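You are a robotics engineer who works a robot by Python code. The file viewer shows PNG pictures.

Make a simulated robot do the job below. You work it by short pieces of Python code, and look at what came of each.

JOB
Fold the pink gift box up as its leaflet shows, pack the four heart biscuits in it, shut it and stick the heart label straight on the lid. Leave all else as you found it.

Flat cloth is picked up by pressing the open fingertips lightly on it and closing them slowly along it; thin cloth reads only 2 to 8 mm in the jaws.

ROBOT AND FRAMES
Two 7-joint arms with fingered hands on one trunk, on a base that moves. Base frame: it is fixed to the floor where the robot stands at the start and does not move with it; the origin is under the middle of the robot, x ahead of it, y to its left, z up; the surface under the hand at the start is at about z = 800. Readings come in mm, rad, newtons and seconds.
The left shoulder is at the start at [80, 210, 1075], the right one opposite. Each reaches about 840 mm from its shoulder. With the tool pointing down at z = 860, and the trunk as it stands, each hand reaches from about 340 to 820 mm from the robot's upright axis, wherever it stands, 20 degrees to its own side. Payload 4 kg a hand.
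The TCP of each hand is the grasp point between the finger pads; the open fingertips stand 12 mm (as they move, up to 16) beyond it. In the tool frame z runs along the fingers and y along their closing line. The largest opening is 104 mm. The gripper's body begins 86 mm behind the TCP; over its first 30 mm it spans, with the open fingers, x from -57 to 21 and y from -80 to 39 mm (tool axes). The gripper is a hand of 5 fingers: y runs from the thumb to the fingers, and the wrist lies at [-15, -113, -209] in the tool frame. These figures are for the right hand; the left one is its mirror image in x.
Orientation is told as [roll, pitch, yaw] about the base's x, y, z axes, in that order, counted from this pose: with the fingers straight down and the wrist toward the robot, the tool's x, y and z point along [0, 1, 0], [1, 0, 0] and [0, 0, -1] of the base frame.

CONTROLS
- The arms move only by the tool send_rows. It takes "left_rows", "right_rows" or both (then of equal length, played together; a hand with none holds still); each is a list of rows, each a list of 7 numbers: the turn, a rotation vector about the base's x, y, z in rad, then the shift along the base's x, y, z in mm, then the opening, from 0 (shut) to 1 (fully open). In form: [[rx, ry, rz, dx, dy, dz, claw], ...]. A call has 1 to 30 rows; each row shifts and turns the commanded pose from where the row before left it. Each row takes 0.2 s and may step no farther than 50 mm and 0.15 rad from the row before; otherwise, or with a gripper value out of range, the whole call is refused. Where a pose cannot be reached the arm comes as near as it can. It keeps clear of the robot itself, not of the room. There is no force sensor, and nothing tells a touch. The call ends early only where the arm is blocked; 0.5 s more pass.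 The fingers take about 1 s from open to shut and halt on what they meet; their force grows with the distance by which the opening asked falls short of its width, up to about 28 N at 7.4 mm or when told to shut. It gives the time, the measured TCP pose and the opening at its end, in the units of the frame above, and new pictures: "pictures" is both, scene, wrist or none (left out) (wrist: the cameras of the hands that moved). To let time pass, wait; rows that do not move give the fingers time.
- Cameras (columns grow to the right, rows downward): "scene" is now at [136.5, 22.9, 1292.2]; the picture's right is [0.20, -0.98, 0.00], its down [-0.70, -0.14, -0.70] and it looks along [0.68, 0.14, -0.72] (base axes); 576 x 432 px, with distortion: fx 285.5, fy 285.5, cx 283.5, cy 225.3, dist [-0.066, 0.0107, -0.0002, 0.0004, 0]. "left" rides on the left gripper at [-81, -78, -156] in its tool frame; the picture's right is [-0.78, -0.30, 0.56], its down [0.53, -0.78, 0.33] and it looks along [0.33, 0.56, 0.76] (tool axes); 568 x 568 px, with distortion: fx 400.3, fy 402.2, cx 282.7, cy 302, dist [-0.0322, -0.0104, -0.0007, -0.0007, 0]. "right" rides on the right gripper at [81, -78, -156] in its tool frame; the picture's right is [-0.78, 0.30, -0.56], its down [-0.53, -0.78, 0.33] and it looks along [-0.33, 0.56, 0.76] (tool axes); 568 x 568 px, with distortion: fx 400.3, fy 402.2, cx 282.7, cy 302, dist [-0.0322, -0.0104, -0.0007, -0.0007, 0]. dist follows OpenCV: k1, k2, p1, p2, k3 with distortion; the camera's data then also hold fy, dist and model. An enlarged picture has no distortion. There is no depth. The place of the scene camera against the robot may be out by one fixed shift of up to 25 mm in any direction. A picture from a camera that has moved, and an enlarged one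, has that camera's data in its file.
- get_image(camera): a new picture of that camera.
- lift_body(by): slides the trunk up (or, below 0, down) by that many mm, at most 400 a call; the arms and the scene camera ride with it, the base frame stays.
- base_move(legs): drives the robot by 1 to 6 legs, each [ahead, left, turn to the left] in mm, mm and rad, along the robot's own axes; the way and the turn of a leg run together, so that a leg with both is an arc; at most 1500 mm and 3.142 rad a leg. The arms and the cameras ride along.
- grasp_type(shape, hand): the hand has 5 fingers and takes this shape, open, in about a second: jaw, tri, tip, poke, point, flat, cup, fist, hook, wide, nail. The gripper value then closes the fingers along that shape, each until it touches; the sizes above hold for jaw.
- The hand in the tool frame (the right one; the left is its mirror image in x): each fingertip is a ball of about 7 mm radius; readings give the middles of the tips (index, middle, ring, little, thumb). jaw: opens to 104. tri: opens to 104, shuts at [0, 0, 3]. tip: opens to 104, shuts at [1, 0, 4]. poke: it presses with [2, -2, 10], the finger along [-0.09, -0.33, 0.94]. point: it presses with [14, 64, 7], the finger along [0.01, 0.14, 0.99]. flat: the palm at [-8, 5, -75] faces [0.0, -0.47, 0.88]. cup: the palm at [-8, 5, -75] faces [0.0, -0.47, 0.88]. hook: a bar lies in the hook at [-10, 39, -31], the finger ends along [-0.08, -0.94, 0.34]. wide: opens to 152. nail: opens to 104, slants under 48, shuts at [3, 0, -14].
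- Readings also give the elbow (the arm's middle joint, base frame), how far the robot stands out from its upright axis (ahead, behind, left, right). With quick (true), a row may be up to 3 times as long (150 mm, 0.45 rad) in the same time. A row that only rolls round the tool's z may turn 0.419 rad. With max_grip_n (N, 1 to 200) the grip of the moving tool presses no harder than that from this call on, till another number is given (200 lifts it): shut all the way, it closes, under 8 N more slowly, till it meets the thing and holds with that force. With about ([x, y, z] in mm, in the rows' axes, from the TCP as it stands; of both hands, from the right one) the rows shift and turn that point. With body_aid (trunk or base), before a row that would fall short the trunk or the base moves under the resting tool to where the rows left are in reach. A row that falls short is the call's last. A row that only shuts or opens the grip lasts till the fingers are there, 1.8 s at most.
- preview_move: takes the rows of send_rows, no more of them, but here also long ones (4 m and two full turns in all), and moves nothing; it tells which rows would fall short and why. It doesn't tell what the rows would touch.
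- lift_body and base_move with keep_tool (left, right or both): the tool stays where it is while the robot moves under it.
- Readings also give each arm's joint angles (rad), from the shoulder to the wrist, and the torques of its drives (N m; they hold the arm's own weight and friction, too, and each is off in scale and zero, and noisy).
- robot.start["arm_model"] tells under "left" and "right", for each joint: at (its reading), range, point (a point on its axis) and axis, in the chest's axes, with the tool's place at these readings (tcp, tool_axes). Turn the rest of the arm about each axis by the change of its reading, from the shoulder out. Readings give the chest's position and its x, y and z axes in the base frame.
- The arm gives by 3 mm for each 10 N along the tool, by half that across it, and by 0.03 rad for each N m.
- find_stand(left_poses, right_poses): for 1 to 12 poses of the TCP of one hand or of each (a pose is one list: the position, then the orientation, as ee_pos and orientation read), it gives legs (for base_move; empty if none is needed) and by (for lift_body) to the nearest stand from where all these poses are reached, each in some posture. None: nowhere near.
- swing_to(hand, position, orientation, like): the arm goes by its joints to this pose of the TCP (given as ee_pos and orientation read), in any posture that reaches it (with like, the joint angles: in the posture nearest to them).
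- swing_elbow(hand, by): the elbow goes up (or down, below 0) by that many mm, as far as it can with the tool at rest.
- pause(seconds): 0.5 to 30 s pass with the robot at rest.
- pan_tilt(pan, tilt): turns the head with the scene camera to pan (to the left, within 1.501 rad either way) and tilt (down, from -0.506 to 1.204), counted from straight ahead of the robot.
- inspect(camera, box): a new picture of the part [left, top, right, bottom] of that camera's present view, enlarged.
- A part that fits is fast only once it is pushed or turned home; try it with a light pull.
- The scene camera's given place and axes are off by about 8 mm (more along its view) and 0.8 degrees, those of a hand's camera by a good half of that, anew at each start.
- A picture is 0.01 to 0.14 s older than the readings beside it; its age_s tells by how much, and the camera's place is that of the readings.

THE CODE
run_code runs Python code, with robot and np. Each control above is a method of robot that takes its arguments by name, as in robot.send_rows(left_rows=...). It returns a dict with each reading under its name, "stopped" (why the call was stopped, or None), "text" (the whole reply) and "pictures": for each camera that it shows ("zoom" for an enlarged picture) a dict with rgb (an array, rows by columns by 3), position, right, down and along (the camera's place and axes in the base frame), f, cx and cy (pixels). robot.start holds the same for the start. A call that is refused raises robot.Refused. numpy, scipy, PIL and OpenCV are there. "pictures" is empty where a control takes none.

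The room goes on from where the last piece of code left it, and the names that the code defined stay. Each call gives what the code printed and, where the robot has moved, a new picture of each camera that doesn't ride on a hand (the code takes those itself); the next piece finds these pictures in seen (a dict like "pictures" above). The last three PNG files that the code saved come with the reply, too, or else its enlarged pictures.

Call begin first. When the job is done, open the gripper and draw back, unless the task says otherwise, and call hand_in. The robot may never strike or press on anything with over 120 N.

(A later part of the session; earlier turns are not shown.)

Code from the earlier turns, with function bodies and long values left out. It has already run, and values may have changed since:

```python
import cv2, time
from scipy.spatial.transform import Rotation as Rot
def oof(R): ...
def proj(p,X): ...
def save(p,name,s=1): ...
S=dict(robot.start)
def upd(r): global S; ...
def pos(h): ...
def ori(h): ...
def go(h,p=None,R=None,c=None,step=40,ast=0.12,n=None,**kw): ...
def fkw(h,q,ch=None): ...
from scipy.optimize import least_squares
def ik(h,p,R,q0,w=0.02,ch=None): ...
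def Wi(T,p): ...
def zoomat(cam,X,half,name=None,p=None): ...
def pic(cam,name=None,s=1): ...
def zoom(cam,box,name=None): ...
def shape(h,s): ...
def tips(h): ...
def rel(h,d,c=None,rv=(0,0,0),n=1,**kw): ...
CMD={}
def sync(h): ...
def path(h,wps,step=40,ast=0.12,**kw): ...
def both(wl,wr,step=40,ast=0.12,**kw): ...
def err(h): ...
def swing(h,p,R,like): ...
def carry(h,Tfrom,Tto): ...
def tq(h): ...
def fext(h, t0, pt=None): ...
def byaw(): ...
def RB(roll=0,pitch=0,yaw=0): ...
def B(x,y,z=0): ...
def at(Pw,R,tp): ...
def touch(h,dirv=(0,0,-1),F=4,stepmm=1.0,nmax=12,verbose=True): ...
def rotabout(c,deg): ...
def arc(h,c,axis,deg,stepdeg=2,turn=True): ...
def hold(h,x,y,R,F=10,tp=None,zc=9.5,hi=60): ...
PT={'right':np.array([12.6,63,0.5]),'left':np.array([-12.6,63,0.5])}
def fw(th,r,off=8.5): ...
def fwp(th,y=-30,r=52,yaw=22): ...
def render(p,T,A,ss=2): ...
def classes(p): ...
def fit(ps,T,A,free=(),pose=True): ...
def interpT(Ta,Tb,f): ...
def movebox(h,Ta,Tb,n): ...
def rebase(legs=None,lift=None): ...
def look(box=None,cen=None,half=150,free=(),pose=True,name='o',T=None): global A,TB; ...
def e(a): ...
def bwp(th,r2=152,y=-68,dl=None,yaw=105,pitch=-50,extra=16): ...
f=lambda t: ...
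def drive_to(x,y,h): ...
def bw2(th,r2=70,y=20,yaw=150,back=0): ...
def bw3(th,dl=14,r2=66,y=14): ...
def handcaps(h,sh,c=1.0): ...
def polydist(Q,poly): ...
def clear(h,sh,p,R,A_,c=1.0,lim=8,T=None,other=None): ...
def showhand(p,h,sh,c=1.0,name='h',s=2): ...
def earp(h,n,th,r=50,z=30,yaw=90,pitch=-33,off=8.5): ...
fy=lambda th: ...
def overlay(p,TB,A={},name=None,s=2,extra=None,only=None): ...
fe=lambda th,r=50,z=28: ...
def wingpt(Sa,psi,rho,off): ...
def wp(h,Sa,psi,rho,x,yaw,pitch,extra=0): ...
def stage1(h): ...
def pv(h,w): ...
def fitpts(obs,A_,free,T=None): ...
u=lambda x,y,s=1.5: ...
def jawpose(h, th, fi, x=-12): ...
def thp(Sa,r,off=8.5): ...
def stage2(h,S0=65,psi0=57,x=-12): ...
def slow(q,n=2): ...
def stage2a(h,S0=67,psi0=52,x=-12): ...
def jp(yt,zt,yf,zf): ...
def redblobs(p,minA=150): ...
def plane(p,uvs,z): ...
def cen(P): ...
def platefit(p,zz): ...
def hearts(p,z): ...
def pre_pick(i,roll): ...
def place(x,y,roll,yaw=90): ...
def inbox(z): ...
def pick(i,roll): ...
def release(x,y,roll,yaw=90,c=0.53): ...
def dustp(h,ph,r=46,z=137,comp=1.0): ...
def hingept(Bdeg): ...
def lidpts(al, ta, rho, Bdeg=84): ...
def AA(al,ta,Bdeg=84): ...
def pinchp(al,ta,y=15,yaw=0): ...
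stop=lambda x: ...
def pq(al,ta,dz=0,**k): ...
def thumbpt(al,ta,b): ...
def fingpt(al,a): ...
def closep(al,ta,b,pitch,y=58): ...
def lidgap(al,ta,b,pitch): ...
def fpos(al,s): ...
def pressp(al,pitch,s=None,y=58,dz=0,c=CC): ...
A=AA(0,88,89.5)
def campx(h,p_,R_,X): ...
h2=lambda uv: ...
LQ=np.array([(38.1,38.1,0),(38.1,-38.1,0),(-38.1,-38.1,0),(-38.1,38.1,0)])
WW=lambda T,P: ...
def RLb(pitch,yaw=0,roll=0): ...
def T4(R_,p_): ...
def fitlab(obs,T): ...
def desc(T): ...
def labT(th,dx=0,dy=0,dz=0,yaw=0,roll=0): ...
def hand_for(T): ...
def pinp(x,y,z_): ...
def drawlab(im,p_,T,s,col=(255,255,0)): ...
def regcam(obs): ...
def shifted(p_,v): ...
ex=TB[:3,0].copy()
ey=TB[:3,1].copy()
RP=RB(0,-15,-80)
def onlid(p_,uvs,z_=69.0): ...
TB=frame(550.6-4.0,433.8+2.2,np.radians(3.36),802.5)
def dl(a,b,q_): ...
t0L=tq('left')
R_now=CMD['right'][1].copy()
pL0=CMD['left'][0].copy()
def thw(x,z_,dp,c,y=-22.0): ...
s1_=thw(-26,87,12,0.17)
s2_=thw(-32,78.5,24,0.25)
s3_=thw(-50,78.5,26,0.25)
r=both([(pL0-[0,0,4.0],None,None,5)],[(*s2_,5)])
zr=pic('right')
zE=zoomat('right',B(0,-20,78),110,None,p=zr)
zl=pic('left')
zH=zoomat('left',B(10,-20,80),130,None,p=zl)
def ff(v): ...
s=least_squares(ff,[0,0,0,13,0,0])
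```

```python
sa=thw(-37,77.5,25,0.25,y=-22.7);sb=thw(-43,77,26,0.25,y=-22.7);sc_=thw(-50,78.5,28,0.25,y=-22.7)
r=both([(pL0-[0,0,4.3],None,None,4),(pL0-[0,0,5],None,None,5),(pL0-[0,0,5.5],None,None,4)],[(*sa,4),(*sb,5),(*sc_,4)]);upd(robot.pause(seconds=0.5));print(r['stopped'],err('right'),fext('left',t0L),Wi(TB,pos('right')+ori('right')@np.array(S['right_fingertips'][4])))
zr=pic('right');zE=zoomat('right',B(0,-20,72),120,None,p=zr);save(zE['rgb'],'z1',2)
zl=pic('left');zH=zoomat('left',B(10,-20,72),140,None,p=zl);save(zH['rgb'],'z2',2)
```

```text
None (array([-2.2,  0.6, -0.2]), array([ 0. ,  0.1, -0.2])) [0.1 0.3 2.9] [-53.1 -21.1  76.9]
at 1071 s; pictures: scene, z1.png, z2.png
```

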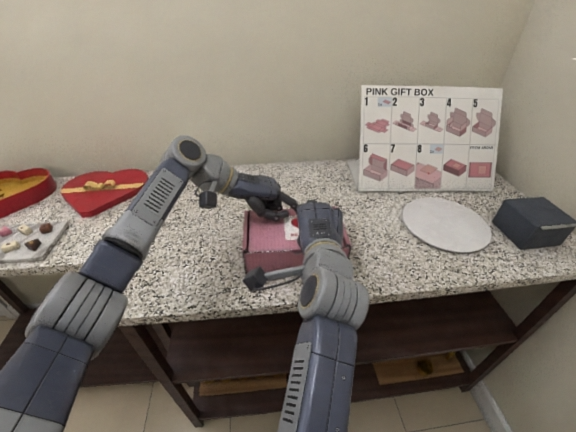

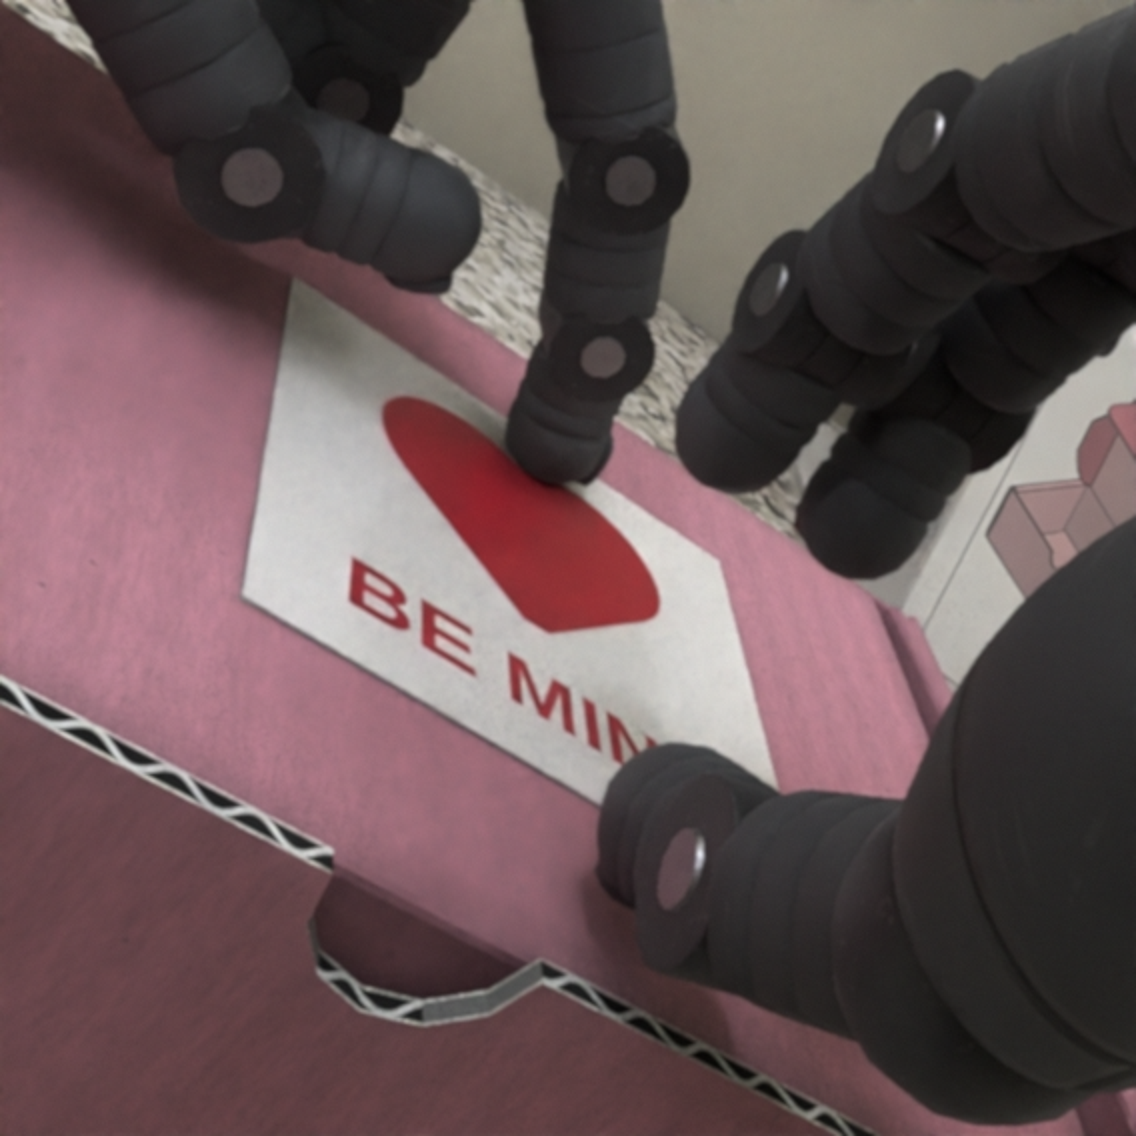

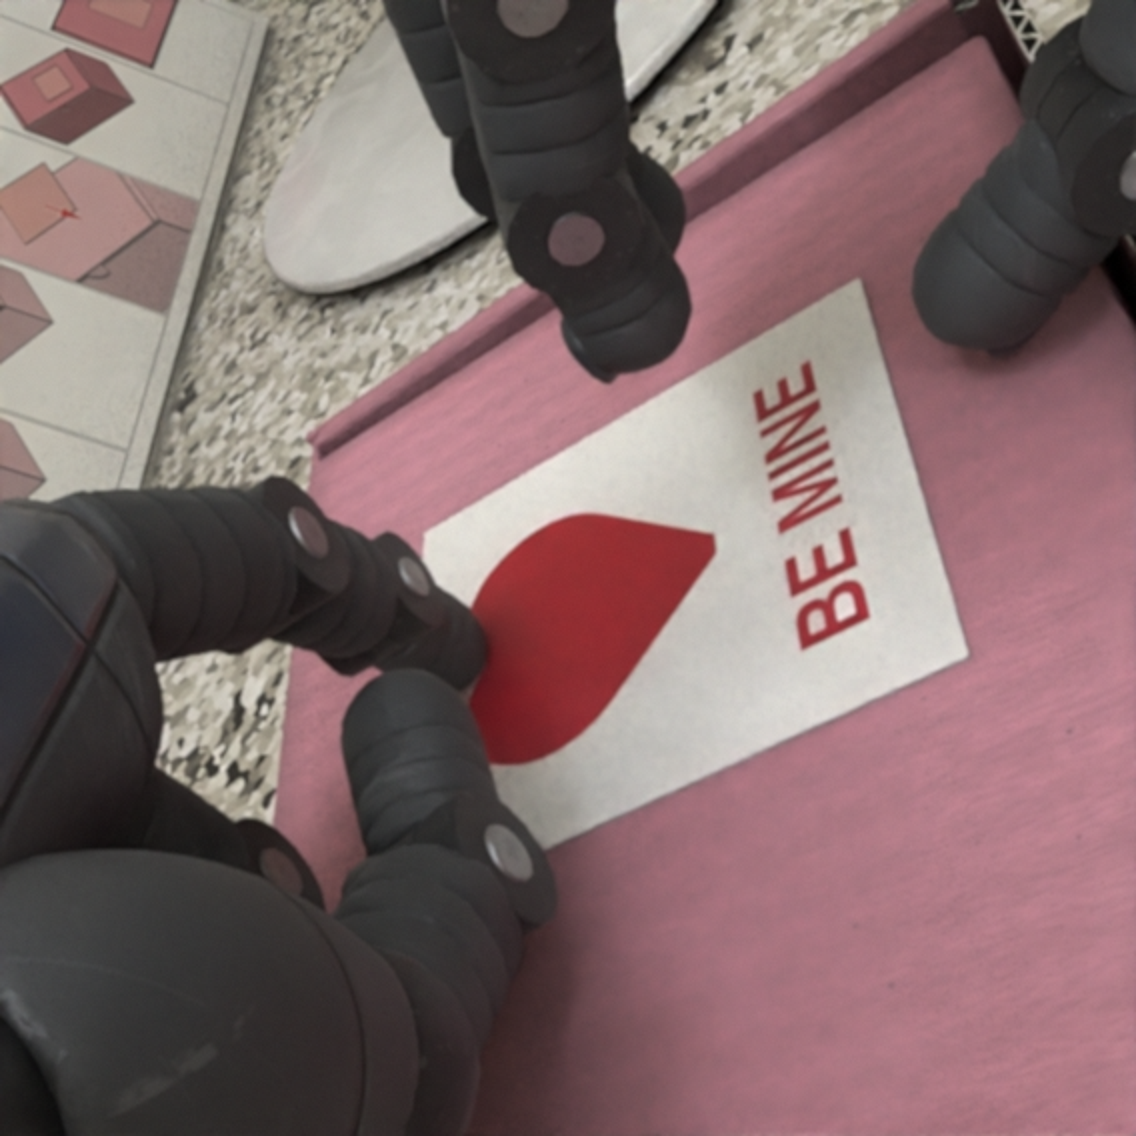

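```python
r=path('right',[(CMD['right'][0]+[0,0,35]-ex*5,),(B(-110,-190,190),RB(0,-35,10),0.3)],step=25);print(r['stopped'])
r=path('left',[(CMD['left'][0]+[0,0,15],None,None,3),(pinp(60,120,160),RP)],step=25);upd(robot.pause(seconds=0.5));print(r['stopped'])
zS=zoomat('scene',B(0,0,55),70,None);save(zS['rgb'],'z1',2)
zl=pic('left','l',2)
```

```text
None
None
at 1076 s; pictures: scene, z1.png, l.png
```

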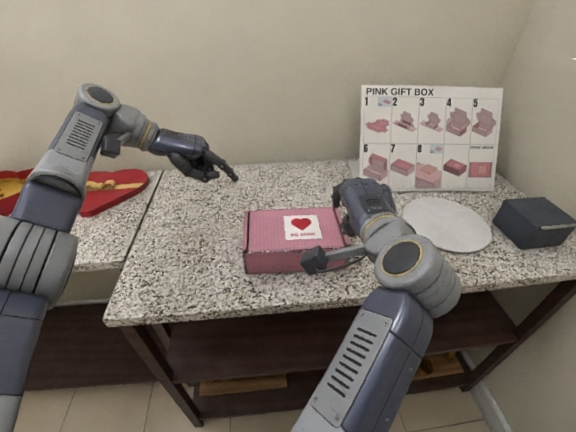

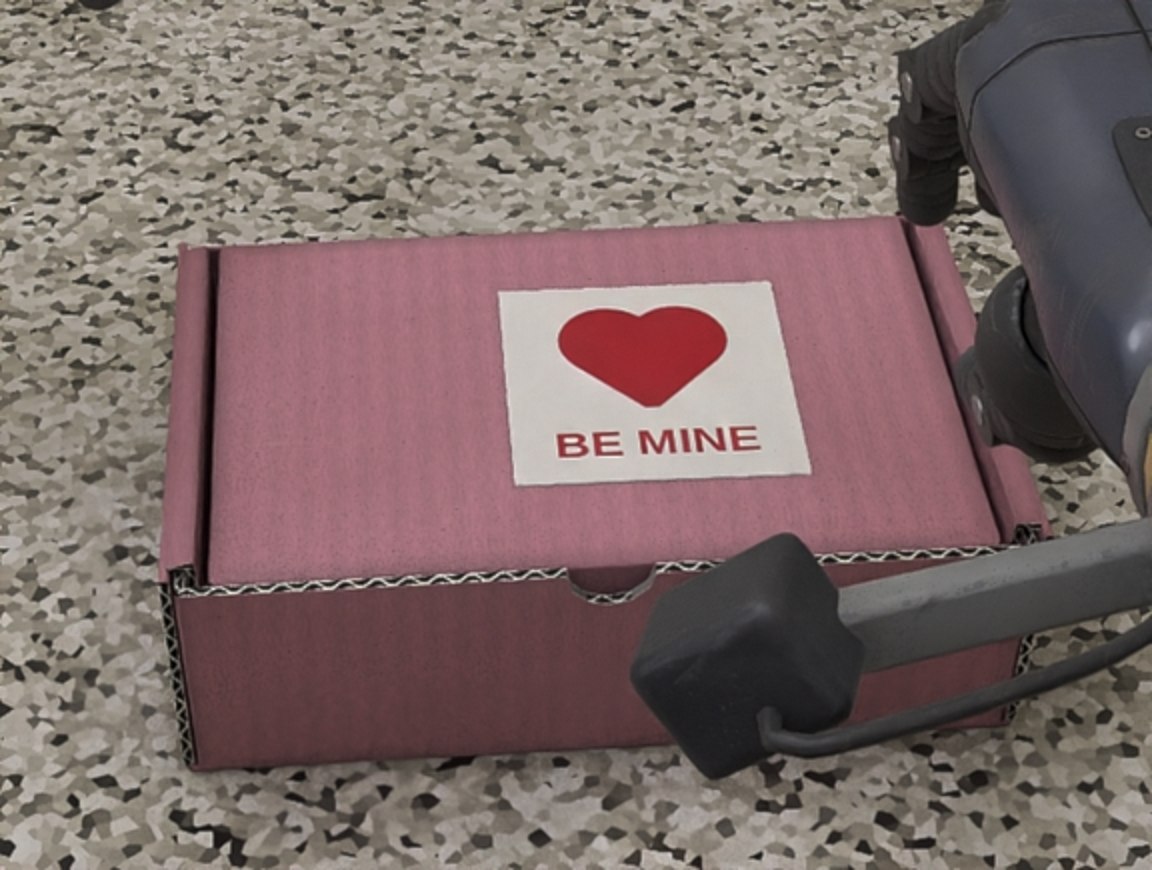

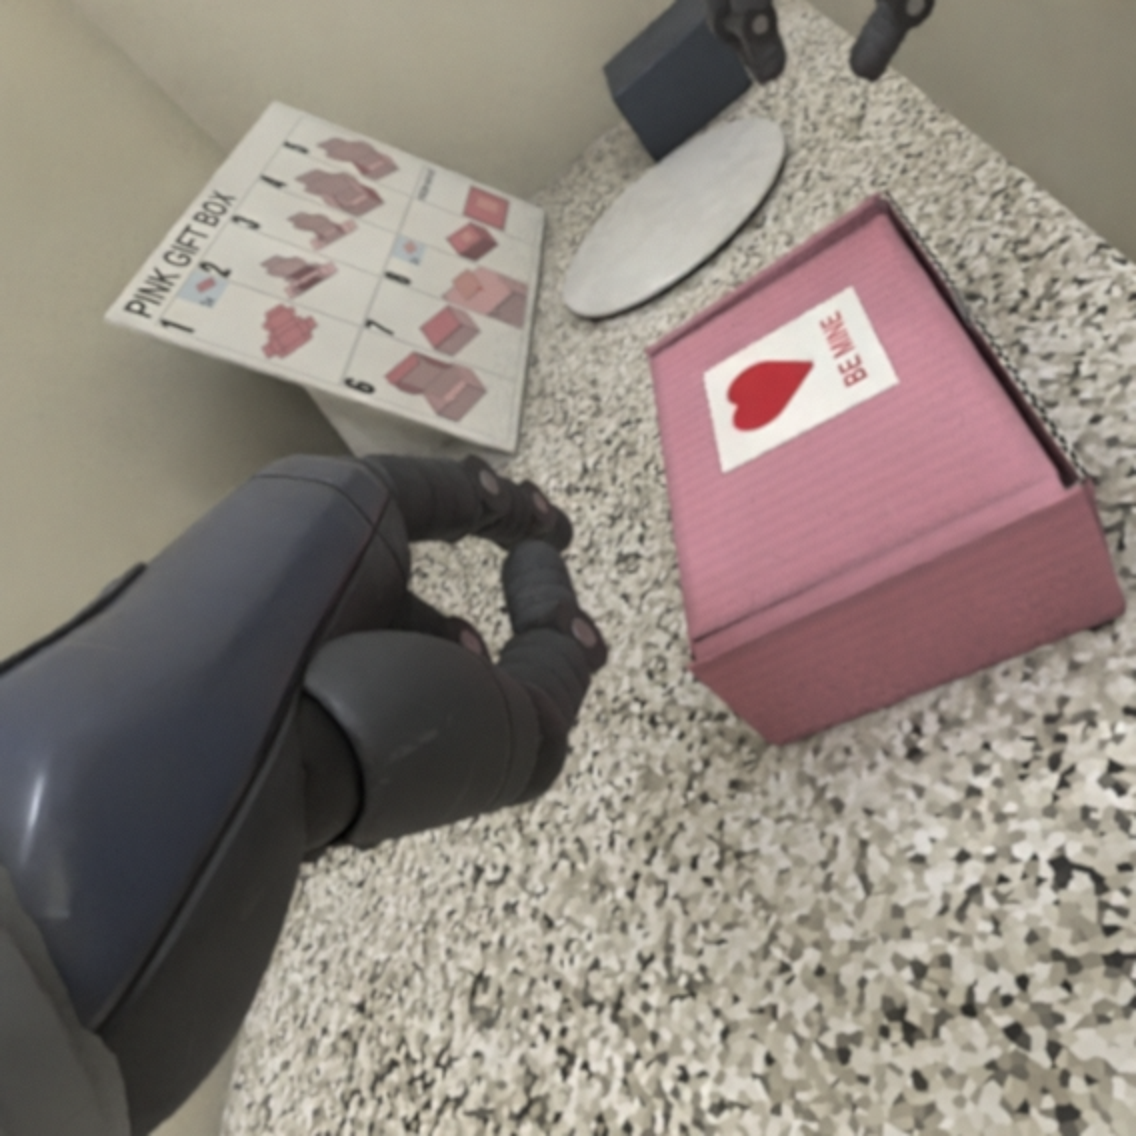

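```python
lidc=np.array([(66.5,96.5),(66.5,-96.5),(-64.5,-96.5),(-64.5,96.5)],'f')
def labmeas(lid,lab):
    Hm=cv2.getPerspectiveTransform(np.array(lid,'f'),lidc);L_=cv2.perspectiveTransform(np.array([lab],'f'),Hm)[0]
    an=[np.degrees(np.arctan2(*(L_[0]-L_[3])[::-1])),np.degrees(np.arctan2(*(L_[1]-L_[2])[::-1])),np.degrees(np.arctan2(*(L_[0]-L_[1])[::-1]))-90,np.degrees(np.arctan2(*(L_[3]-L_[2])[::-1]))-90]
    print(L_.round(1).tolist(),L_.mean(0),np.round(an,2).tolist())
labmeas([(220,246),(899,217),(1000,546),(208,585)],[(499,293),(770,281),(812,474),(515,486)])
zJ=zoom('left',[310,80,568,338]);save(zJ['rgb'],'z2',2)
```

```text
[[40.5, 19.5], [40.5, -55.599998474121094], [-36.29999923706055, -54.70000076293945], [-35.5, 20.399999618530273]] [  2.3 -17.6] [-0.6600000262260437, -0.6000000238418579, 0.03999999910593033, -0.5899999737739563]
at 1076 s; pictures: z2.png
```

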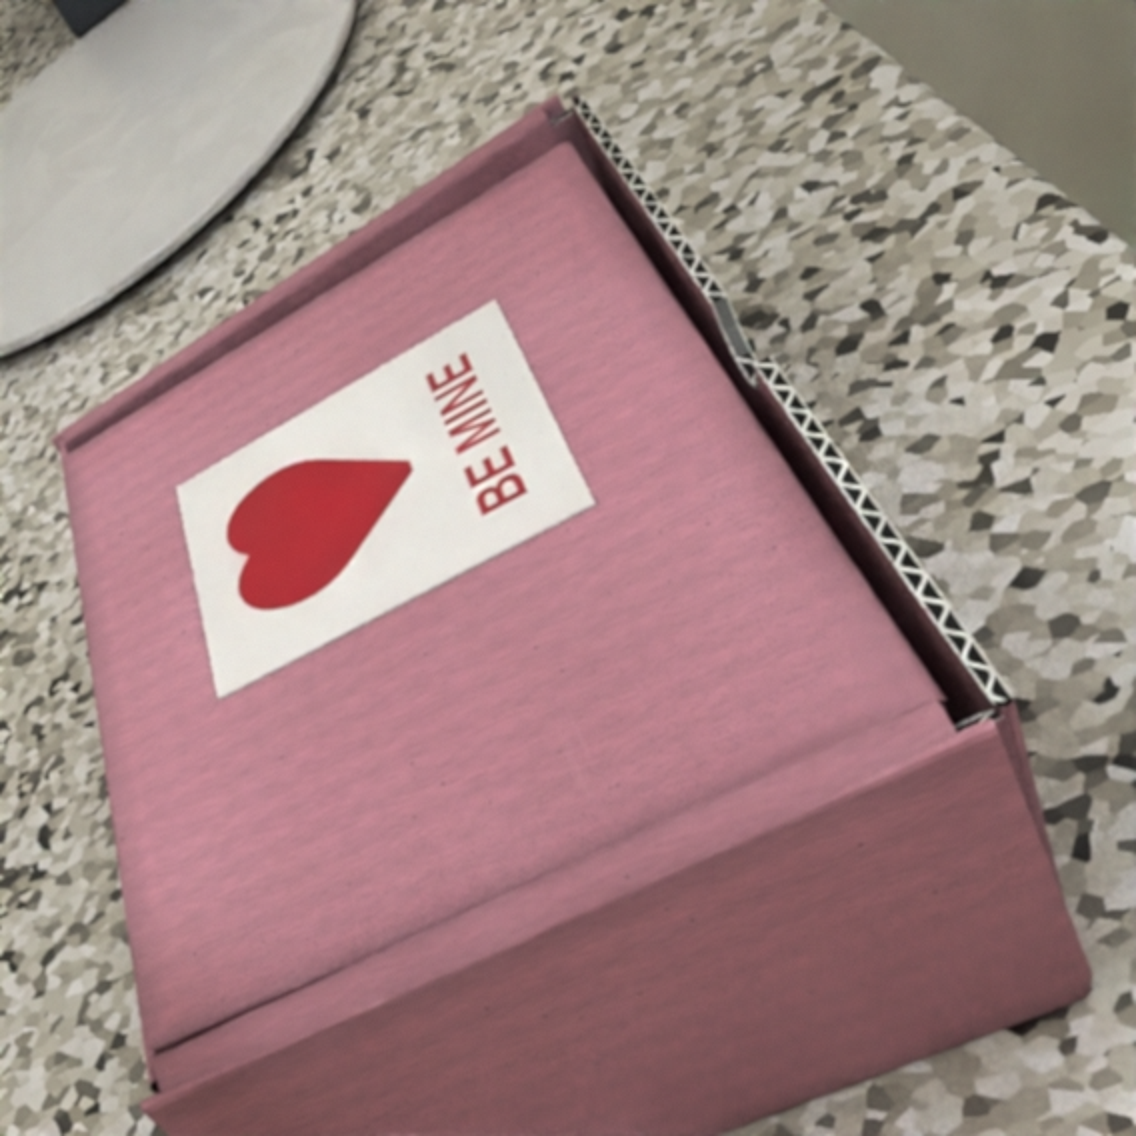

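```python
RP=RB(0,-5,-80)
print(pv('left',[(pinp(2,-18,110),RP),(pinp(2,-18,66),RP),(pinp(-26,-46,66),RP),(pinp(30,-46,66),RP)]))
def presslab(x,y,F=8,hold_=1.0,verbose=False):
    zc=73+x*0.045
    r=path('left',[(pinp(x,y,zc+14),RP),(pinp(x,y,zc+2.5),RP,None,2)],step=25)
    t0=tq('left');f=np.zeros(3)
    for i in range(11):
        rel('left',[0,0,-1.5 if f[2]<F-3 else -1.0]);f=fext('left',t0)
        if verbose: print(i,Wi(TB,CMD['left'][0]+CMD['left'][1]@PT['left']).round(1),f)
        if f[2]>F: break
    upd(robot.pause(seconds=hold_));f=fext('left',t0)
    print((x,y),'steps',i+1,'F',f,'tip',Wi(TB,pos('left')+ori('left')@np.array(S['left_fingertips'][0])))
    return zc
r=go('left',pinp(2,-18,110),RP,step=30)
zc=presslab(2,-18,verbose=True)
zS=zoomat('scene',B(0,0,55),70,None);save(zS['rgb'],'z1',2)
r=go('left',pinp(2,-18,zc+14),RP,n=3)
```

```text
every row is in reach
True
0 [  2.  -18.   74.1] [-0.3  0.7  0.9]
1 [  2.  -18.   72.6] [0.1 0.3 1.1]
2 [  2.  -18.   71.1] [ 0.1 -0.5  2.5]
3 [  2.  -18.   69.6] [ 0.  -0.9  3.8]
4 [  2.  -18.   68.1] [ 0.2 -0.4  6. ]
5 [  2.  -18.   67.1] [-0.4 -0.7  6.7]
6 [  2.  -18.   66.1] [-0.4 -2.2  7.3]
7 [  2.  -18.   65.1] [-0.7 -0.5 10.5]
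(2, -18) steps 8 F [-1.1 -1.3 10.6] tip [ -0.1 -18.   72. ]
at 1087 s; pictures: scene, z1.png
```

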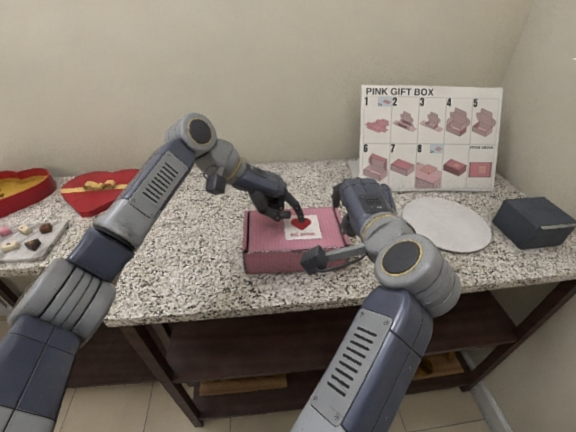

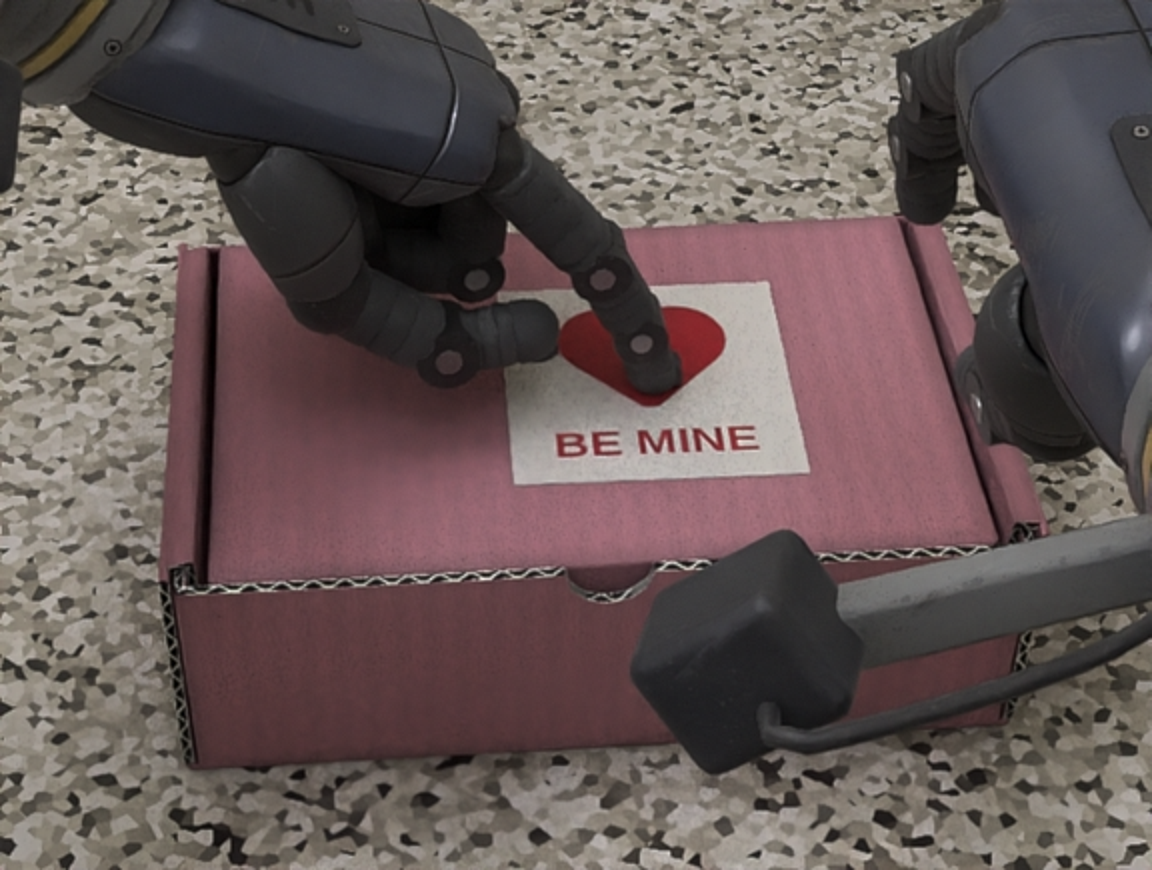

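```python
for dx_,dy_ in ((27,27),(27,0),(27,-27),(0,-27),(-27,-27),(-27,0),(-27,27),(0,27)):
    zc=presslab(3.5+dx_,-18+dy_,F=6.5,hold_=0.5)
    r=go('left',pinp(3.5+dx_,-18+dy_,zc+14),RP,n=2)
upd(robot.pause(seconds=0.5))
zS=zoomat('scene',B(0,0,55),70,None);save(zS['rgb'],'z1',2)
```

```text
(30.5, 9) steps 8 F [ 0.9 -0.7  7.2] tip [29.   8.2 73.2]
(30.5, -18) steps 8 F [-0.4 -1.5  8.5] tip [ 28.5 -18.2  71.9]
(30.5, -45) steps 7 F [-0.7  0.9  7.6] tip [ 29.7 -44.3  72.8]
(3.5, -45) steps 6 F [0.  0.  5.8] tip [  1.9 -45.2  71.7]
(-23.5, -45) steps 7 F [-0.6 -0.5  7.1] tip [-23.8 -45.9  71.8]
(-23.5, -18) steps 6 F [-0.7  1.6  9.2] tip [-25.1 -17.9  70.5]
(-23.5, 9) steps 5 F [-0.3  1.2  6.6] tip [-26.    8.1  70.9]
(3.5, 9) steps 7 F [-0.2  0.2  8.5] tip [ 1.6  7.2 73.3]
at 1138 s; pictures: scene, z1.png
```

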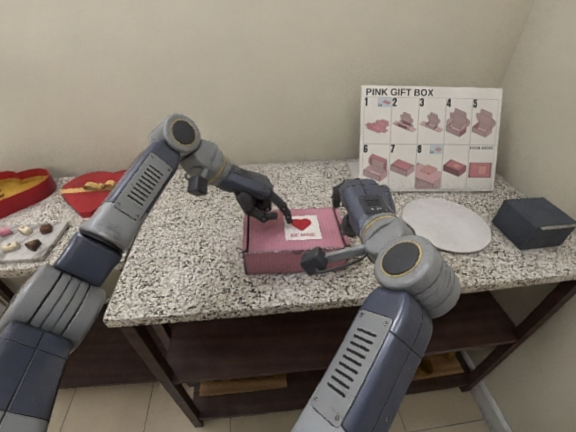

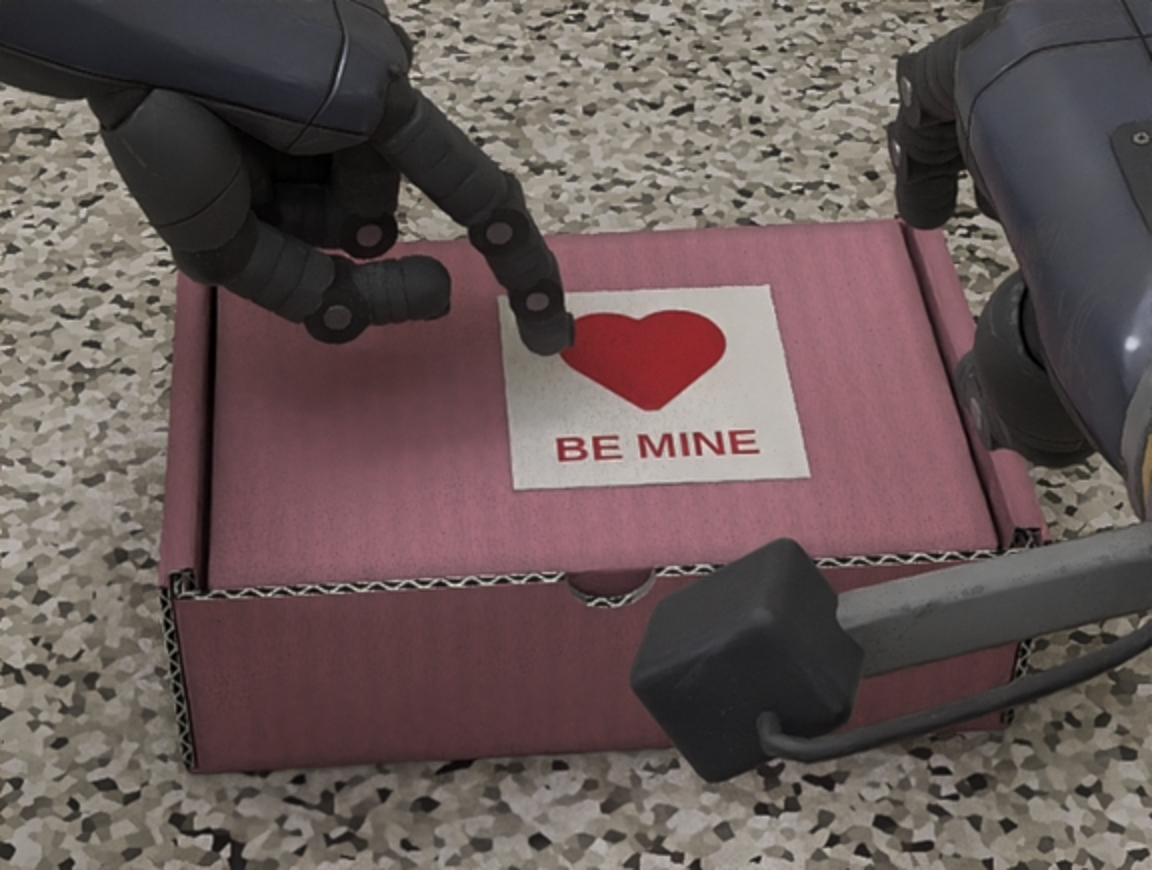

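```python
shape('right','point')
RQ=RB(0,-20,40)
holdp=lambda z_:at(B(35,-82,z_),RQ,PT['right'])
print(clear('right','point',holdp(76),RQ,A,1.0,10,other=('left','point',pinp(2,-12,73),RP)),pv('right',[(holdp(120),RQ),(holdp(70),RQ)]))
```

```text
right hand would fall short: row 1, 2 (row 1: joint 1, 2 at its end (1 is at the shoulder); short by 150.0 mm and 0.576 rad; another posture of the arm reaches the last pose; with body_aid the robot looks for a place from which the rows are in reach)
lid/idx:-1 DR/idx:8 SR/thumb:10 sR/thumb:10 False
at 1139 s; pictures: scene
```

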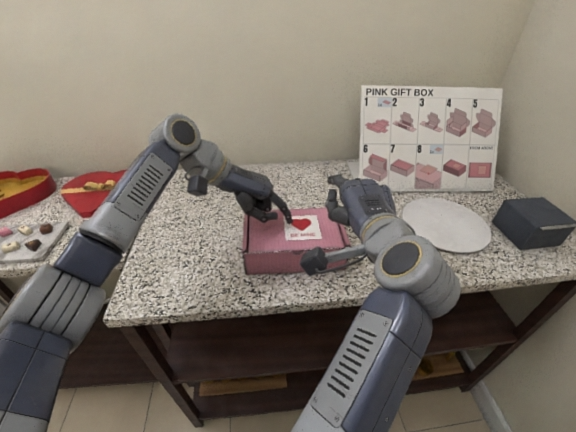

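```python
print(S['right_joint angles'],S['right_elbow'])
for pit,yw_ in ((-30,10),(-30,0),(-25,-10),(-35,15)):
    RQ=RB(0,pit,yw_);holdp=lambda z_:at(B(-10,-82,z_),RQ,PT['right'])
    print(pit,yw_,clear('right','point',holdp(74),RQ,A,1.0,10,other=('left','point',pinp(2,-12,73),RP)),pv('right',[(holdp(120),RQ),(holdp(68),RQ)]))
```

```text
[1.854, -1.157, -1.826, 2.035, -0.374, -0.942, -0.881] [55.7, 500.0, 921.8]
every row is in reach
-30 10 F/mid:3 F/thumb:-3 FR/mid:4 lid/idx:-3 lid/thumb:-0 T/thumb:-0 DR/idx:7 DR/thumb:7 SR/mid:-0 sR/mid:0 sR/thumb:7 IR/mid:6 IR/thumb:7 True
every row is in reach
-30 0 F/mid:-1 F/thumb:-3 FR/mid:1 lid/idx:-3 lid/mid:5 lid/thumb:-0 T/mid:7 T/thumb:-0 DR/idx:7 DR/mid:8 SR/mid:-1 SR/ring:10 sR/mid:1 IR/mid:1 True
every row is in reach
-25 -10 F/mid:5 F/thumb:2 lid/idx:-3 lid/mid:7 lid/thumb:3 T/mid:7 T/thumb:3 DR/idx:7 sR/mid:7 IR/mid:7 True
every row is in reach
-35 15 F/mid:6 F/thumb:-8 FR/mid:6 FR/thumb:3 lid/idx:-3 lid/thumb:-5 T/thumb:-5 DR/idx:7 DR/thumb:2 SR/mid:2 SR/thumb:6 sR/mid:2 sR/thumb:1 IR/mid:8 IR/thumb:1 True
at 1139 s; pictures: scene
```

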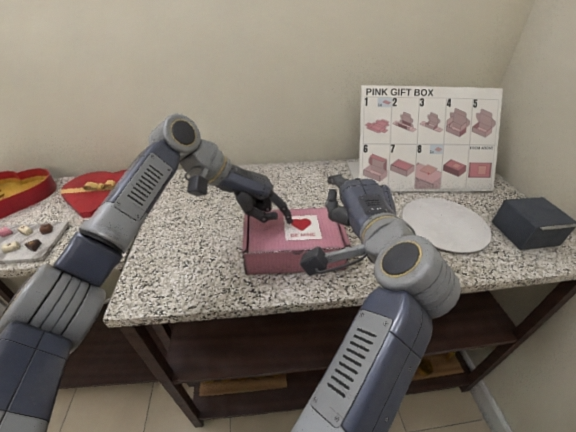

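```python
pp,Rp=np.array([400,120,1030.]),RB(0,-15,10)
if pv('right',[(pp,Rp)]):
    r=go('right',pp,Rp);print(r['stopped'],S['right_joint angles'],S['right_elbow'])
q_,e1,e2,pts=ik('right',pp,Rp,np.array([0.9,1.0,-1.0,1.8,0.6,-1.0,0.5]));print(q_.round(2).tolist(),e1,pts[3])
```

```text
right hand would fall short: row 1 (row 1: joint 1, 2 at its end (1 is at the shoulder); short by 133.0 mm and 0.332 rad; another posture of the arm reaches the last pose; with body_aid the robot looks for a place from which the rows are in reach)
[1.17, 1.34, -0.68, 1.82, 1.3, -1.6, 0.17] 0.017224162752247495 [ 94.6 -38.2 964.3]
at 1139 s; pictures: scene
```

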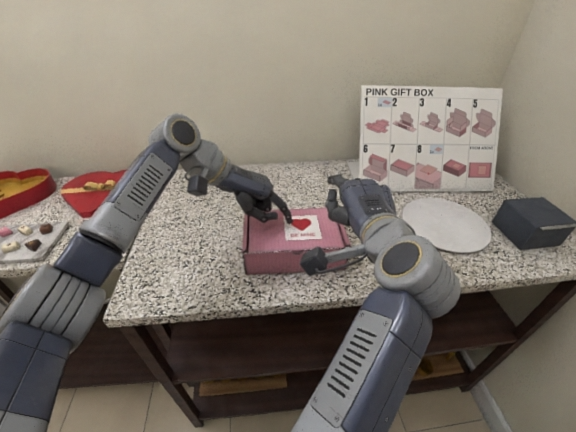

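```python
qa=np.array(S['right_joint angles'])
for t_ in np.linspace(0,1,7):
    p_,R_,pts,_ax=fkw('right',qa+(q_-qa)*t_);print(p_.round(),pts[3].round(),pts[5].round())
```

```text
[482. 350. 956.] [ 54. 500. 924.] [ 263.  320. 1045.]
[441. 370. 807.] [ 11. 435. 827.] [256. 306. 943.]
[394. 310. 709.] [-19. 332. 765.] [244. 241. 881.]
[371. 209. 690.] [-23. 211. 749.] [241. 150. 880.]
[380. 119. 753.] [  1.  95. 782.] [251.  72. 947.]
[401.  83. 879.] [ 45.   6. 857.] [ 259.   40. 1065.]
[ 400.  120. 1030.] [ 95. -38. 964.] [ 244.   68. 1203.]
at 1139 s; pictures: none, as the robot has not moved
```

```python
print(pos('right'),CMD['right'][0],err('right'),err('left'))
sync('right')
print(np.degrees(oof(ori('right'))),Wi(TB,pos('right')))
print(pv('right',[(pos('right')+[0,0,40],)]),pv('right',[(pos('right')+[-20,-100,20],RB(0,-55,0))]),pv('right',[(pos('right')+[0,-200,20],RB(0,-60,0))]))
```

```text
[483.8 351.  954.2] [447.9 239.9 992.5] (array([ 35.9, 111.1, -38.3]), array([-1.1, -4.8, -8.5])) (array([-2.5,  1.6, -2.2]), array([-0. , -0.1,  0.1]))
[ -2.3 -39.5   6.2] [-67.7 -81.2 151.7]
right hand would fall short: row 1 (row 1: joint 1, 2 at its end (1 is at the shoulder); short by 36.0 mm and 0.0 rad; another posture of the arm reaches the last pose; with body_aid the robot looks for a place from which the rows are in reach)
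right hand would fall short: row 1 (row 1: joint 1, 2 at its end (1 is at the shoulder); short by 92.0 mm and 0.227 rad; another posture of the arm reaches the last pose; with body_aid the robot looks for a place from which the rows are in reach)
right hand would fall short: row 1 (row 1: joint 1, 2 at its end (1 is at the shoulder); short by 197.0 mm and 0.332 rad; another posture of the arm reaches the last pose; with body_aid the robot looks for a place from which the rows are in reach)
False False False
at 1139 s; pictures: scene
```

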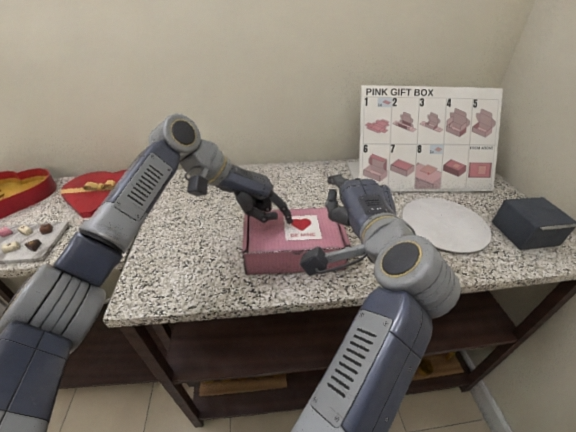

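```python
rebase(lift=100)
r=upd(robot.swing_elbow(hand='right',by=-250));sync('right');print(r['stopped'],S['right_elbow'],S['right_joint angles'],pos('right'))
print(pv('right',[(np.array([430,100,1050.]),RB(0,-45,0))]))
```

```text
[-87.1, 442.2, -0.004] [-80.9, 444.3, 1145.7]
None [54.9, 498.4, 1024.0] [1.859, -1.164, -1.834, 2.035, -0.382, -0.951, -0.88] [ 483.7  350.8 1054.5]
right hand would fall short: row 1 (row 1: joint 1, 2 at its end (1 is at the shoulder); short by 252.0 mm and 0.105 rad; another posture of the arm reaches the last pose; with body_aid the robot looks for a place from which the rows are in reach)
False
at 1142 s; pictures: scene
```

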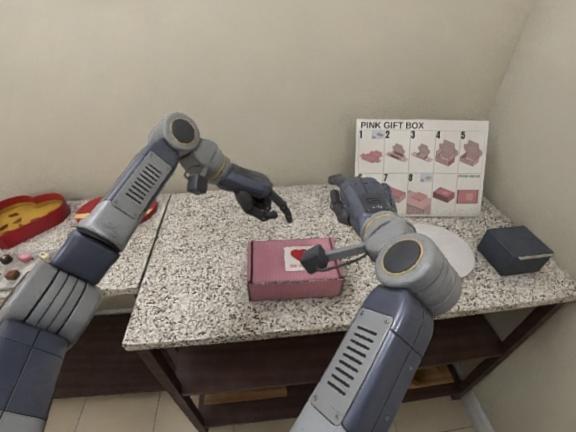

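```python
wl=[(np.array([480,720,1060.]),RB(0,-10,-55))]
if pv('left',wl): r=path('left',wl);print(r['stopped'],err('left'))
pp,Rp=np.array([420,200,1120.]),RB(0,-15,10)
q_,e1,e2,pts=ik('right',pp,Rp,np.array([0.9,1.0,-1.0,1.8,0.6,-1.0,0.5]));print(q_.round(2).tolist(),e1,pts[3])
try:
    r=swing('right',pp,Rp,q_);print(r['stopped'],err('right'),S['right_joint angles'],S['right_elbow'])
except robot.Refused as e_: print('refused',e_)
```

```text
every row is in reach
None (array([2.2, 1.5, 1.4]), array([ 0. , -0.2, -0.1]))
[1.0, 1.38, -0.78, 1.9, 1.17, -1.56, 0.41] 0.01512635221027034 [ 139.7  -21.6 1077.6]
refused it found no way there; nothing moved
at 1144 s; pictures: scene
```

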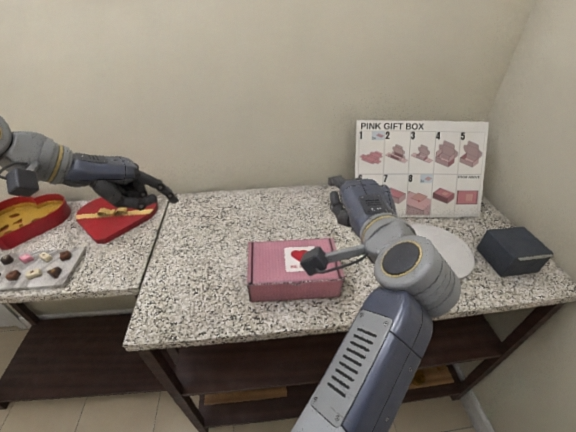

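```python
wr=[(np.array([525,400,1010.]),RB(0,-65,0))]
if pv('right',wr):
    r=path('right',wr);print(r['stopped'],err('right'),S['right_joint angles'],S['right_elbow'])
    r=upd(robot.swing_elbow(hand='right',by=-250));print(r['stopped'],err('right'),S['right_joint angles'],S['right_elbow'])
    print(pv('right',[(np.array([470,100,1010.]),RB(0,-65,0))]),pv('right',[(np.array([470,100,1010.]),RB(0,-65,0)),(np.array([450,100,1030.]),RB(0,-15,10))]))
```

```text
every row is in reach
None (array([ 2.2,  1. , -0.4]), array([-0.3, -0.1, -0.1])) [1.765, -0.565, -1.871, 1.73, 0.253, -0.117, -0.799] [6.5, 384.9, 893.7]
None (array([2.1, 0.8, 0. ]), array([-0.4, -0.2, -0. ])) [1.848, -0.464, -2.037, 1.731, -0.506, -0.136, 0.058] [12.1, 358.3, 874.3]
right hand would fall short: row 1 (row 1: joint 1 at its end (1 is at the shoulder); short by 177.0 mm and 0.0 rad; another posture of the arm reaches the last pose; with body_aid the robot looks for a place from which the rows are in reach)
right hand would fall short: row 1, 2 (row 1: joint 1 at its end (1 is at the shoulder); short by 177.0 mm and 0.0 rad; another posture of the arm reaches the last pose; with body_aid the robot looks for a place from which the rows are in reach)
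False False
at 1147 s; pictures: scene
```

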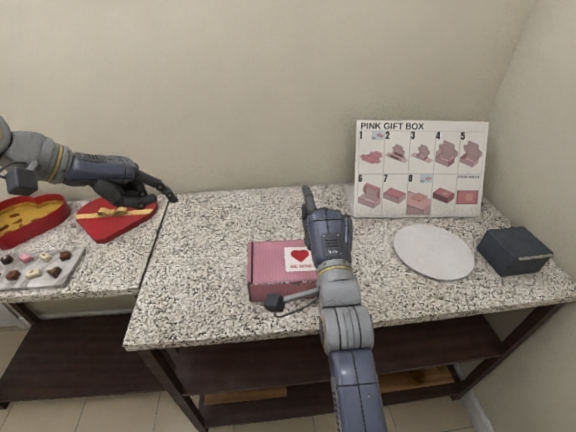

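```python
wr=[(np.array([600,380,1030.]),RB(0,-65,0)),(np.array([600,150,1050.]),RB(0,-55,0))]
if pv('right',wr):
    r=path('right',wr);print(r['stopped'],err('right'),S['right_joint angles'],S['right_elbow'])
    q_,e1,e2,pts=ik('right',CMD['right'][0],CMD['right'][1],np.array([0.9,1.0,-1.0,1.8,0.6,-1.0,0.5]));print(q_.round(2).tolist(),e1,pts[3])
```

```text
right hand would fall short: row 1, 2 (row 1: joint 1 at its end (1 is at the shoulder); short by 43.0 mm and 0.0 rad; another posture of the arm reaches the last pose; with body_aid the robot looks for a place from which the rows are in reach)
at 1147 s; pictures: scene
```

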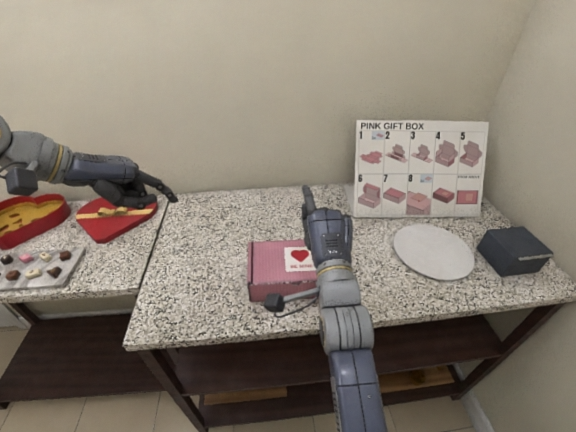

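```python
qa=np.array(S['right_joint angles']);best=[]
for pp,Rp in ((np.array([560,200,1050.]),RB(0,-60,0)),(np.array([520,120,1060.]),RB(0,-60,-10)),(np.array([560,300,1080.]),RB(0,-60,15))):
    for seed in ([1.0,0.4,-1.0,1.7,0.0,-0.3,0.0],[1.2,0.1,-1.5,1.7,-0.5,-0.2,0.0],[0.8,0.8,-1.0,1.7,0.8,-0.6,0.0]):
        q_,e1,e2,pts=ik('right',pp,Rp,np.array(seed))
        P_=np.array([fkw('right',qa+(q_-qa)*t_)[0] for t_ in np.linspace(0,1,11)])
        print(pp,q_.round(2).tolist(),round(e1,1),pts[3].round(),'zmin',P_[:,2].min().round(),'xmax',P_[:,0].max().round(),'ymax',P_[:,1].max().round())
        best.append((P_[:,2].min(),pp,Rp,q_))
```

```text
[ 560.  200. 1050.] [0.82, 0.55, -0.84, 1.78, 0.16, -0.44, 0.27] 0.0 [ 82. 115. 886.] zmin 868.0 xmax 560.0 ymax 398.0
[ 560.  200. 1050.] [0.93, 0.63, -1.02, 1.78, 0.02, -0.43, 0.51] 0.0 [ 81.  86. 900.] zmin 871.0 xmax 560.0 ymax 398.0
[ 560.  200. 1050.] [0.73, 0.5, -0.7, 1.78, 0.24, -0.45, 0.12] 0.0 [ 84. 135. 879.] zmin 865.0 xmax 560.0 ymax 398.0
[ 520.  120. 1060.] [1.0, 0.48, -0.83, 1.91, 0.14, -0.52, 0.23] 0.0 [ 50. 118. 876.] zmin 888.0 xmax 525.0 ymax 398.0
[ 520.  120. 1060.] [1.14, 0.57, -1.03, 1.91, 0.02, -0.51, 0.46] 0.0 [ 43.  86. 890.] zmin 892.0 xmax 525.0 ymax 398.0
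[ 520.  120. 1060.] [0.9, 0.43, -0.69, 1.91, 0.21, -0.53, 0.11] 0.0 [ 54. 137. 870.] zmin 884.0 xmax 525.0 ymax 398.0
[ 560.  300. 1080.] [0.74, 0.72, -0.94, 1.77, 0.37, -0.45, 0.25] 0.0 [122.  93. 915.] zmin 865.0 xmax 560.0 ymax 398.0
[ 560.  300. 1080.] [0.82, 0.81, -1.09, 1.77, 0.24, -0.42, 0.5] 0.0 [124.  65. 935.] zmin 868.0 xmax 560.0 ymax 398.0
[ 560.  300. 1080.] [0.67, 0.66, -0.82, 1.77, 0.45, -0.48, 0.1] 0.0 [121. 113. 903.] zmin 862.0 xmax 560.0 ymax 398.0
at 1147 s; pictures: none, as the robot has not moved
```

```python
rebase(lift=150)
qa=np.array(S['right_joint angles'])
pp,Rp=np.array([470,130,1050.]),RB(0,-50,-10)
q_,e1,e2,pts=ik('right',pp,Rp,np.array([1.0,0.4,-1.0,1.5,0.0,-0.3,0.0]))
P_=np.array([fkw('right',qa+(q_-qa)*t_)[0] for t_ in np.linspace(0,1,11)]);print(q_.round(2).tolist(),round(e1,1),pts[3].round(),P_.round())
try:
    r=swing('right',pp,Rp,q_);print(r['stopped'],err('right'),S['right_joint angles'],S['right_elbow'])
except robot.Refused as e_: print('refused',e_)
```

```text
[-87.1, 442.2, -0.004] [-80.9, 445.2, 1298.0]
[1.14, -0.03, -0.77, 1.86, 0.68, -0.41, -0.67] 0.1 [-27. 248. 998.] [[ 525.  399. 1161.]
 [ 520.  374. 1123.]
 [ 514.  348. 1089.]
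 [ 506.  320. 1062.]
 [ 498.  292. 1040.]
 [ 490.  263. 1026.]
 [ 484.  234. 1017.]
 [ 478.  206. 1016.]
 [ 474.  179. 1021.]
 [ 472.  154. 1033.]
 [ 470.  130. 1050.]]
None (array([ 1.6,  1.1, -0.7]), array([ 0. ,  0.3, -0.2])) [1.213, -0.033, -0.84, 1.866, 0.679, -0.422, -0.674] [-26.6, 251.2, 999.4]
at 1152 s; pictures: scene
```

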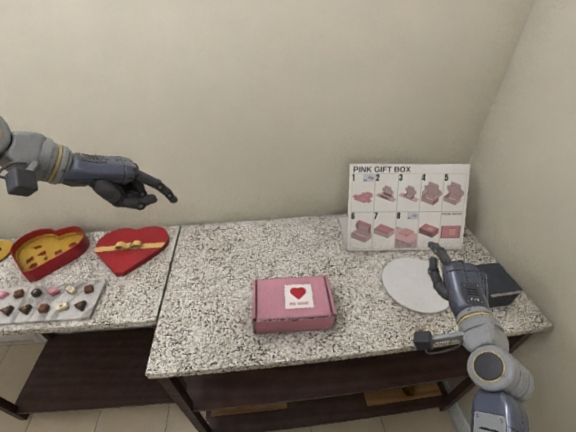

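```python
r=upd(robot.swing_elbow(hand='right',by=120));print(S['right_elbow'],S['right_joint angles'])
wr=[(np.array([480,180,1170.]),RB(0,-10,15))]
if pv('right',wr):
    r=path('right',wr);print(err('right'),S['right_elbow'],S['right_joint angles'])
    if np.abs(err('right')[0]).max()<8: rebase(lift=-180)
print(pos('right'),pos('left'))
RQ=RB(0,-5,35);holdp=lambda z_:at(B(30,-80,z_),RQ,PT['right'])
print(clear('right','point',holdp(74),RQ,A,1.0,10,other=('left','point',pinp(2,-12,73),RP)),pv('right',[(holdp(130),RQ),(holdp(68),RQ)]),pv('left',[(pinp(2,-10,130),RP),(pinp(2,-10,68),RP)]))
```

```text
[-27.0, 251.2, 1002.0] [1.215, -0.037, -0.838, 1.868, 0.684, -0.422, -0.681]
every row is in reach
(array([-1.5,  0.6, -0.7]), array([ 0. ,  0. , -0.1])) [151.2, 37.4, 1137.2] [0.84, 1.054, -0.723, 1.695, 0.93, -1.532, 0.019]
[-87.1, 442.2, -0.004] [-81.7, 444.2, 1119.1]
[478.2 179.6 989.1] [ 481.8  720.3 1032.7]
every row is in reach
every row is in reach
lid/idx:-3 DR/idx:9 True True
at 1158 s; pictures: scene
```

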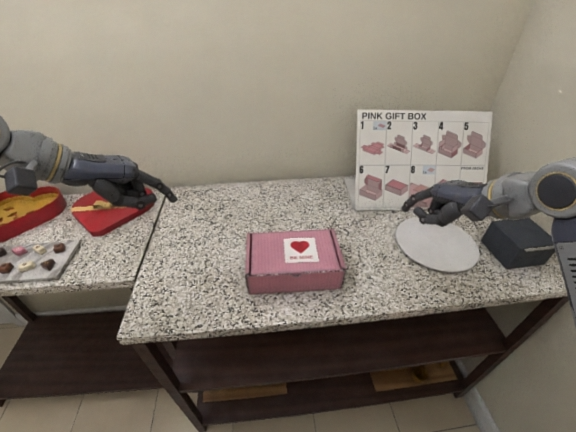

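```python
zS0=zoomat('scene',B(0,0,55),66,None);save(zS0['rgb'],'z0',2)
r=path('right',[(holdp(130),RQ),(holdp(79),RQ)],step=25);print(err('right'))
print(touch('right',F=5,stepmm=1.5,nmax=9,verbose=False),Wi(TB,CMD['right'][0]+CMD['right'][1]@PT['right']))
r=path('left',[(pinp(2,-10,130),RP),(pinp(2,-10,76),RP)],step=25);print(err('left'))
t0L=tq('left')
print(touch('left',F=2,stepmm=1.0,nmax=7,verbose=False),fext('left',t0L))
zl=pic('left');zH0=zoomat('left',B(-10,-20,68),120,None,p=zl);save(zH0['rgb'],'z1',1.5)
for i in range(3):
    rel('left',-ey*1.7);print(fext('left',t0L),Wi(TB,pos('left')+ori('left')@np.array(S['left_fingertips'][0])))
r=go('left',CMD['left'][0]+[0,0,12],n=3);r=go('left',pinp(40,110,170),RP,step=30)
r=path('right',[(CMD['right'][0]+[0,0,15],None,None,3),(B(-40,-230,200),RB(0,-10,20))],step=30);upd(robot.pause(seconds=0.5));print(err('right'),err('left'))
zS1=zoomat('scene',B(0,0,55),66,None);save(zS1['rgb'],'z2',2)
```

```text
(array([ 0.6, -0.4,  1.1]), array([ 0. , -0.2, -0. ]))
True [ 30. -80.  67.]
(array([ 1.4, -1. , -0.2]), array([0. , 0.4, 0.2]))
True [-0.1  1.2  3.2]
[0.3 0.7 3.6] [  1.7 -11.9  72.2]
[-0.1  0.5  3.8] [  1.5 -11.2  72.4]
[-0.6  1.3  4.3] [  1.4 -13.5  72.3]
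(array([-0.7,  1.9,  0.9]), array([ 0.1, -0.2, -0. ])) (array([-0.6,  0.7, -1. ]), array([0. , 0.4, 0.2]))
at 1179 s; pictures: scene, z0.png, z1.png, z2.png
```

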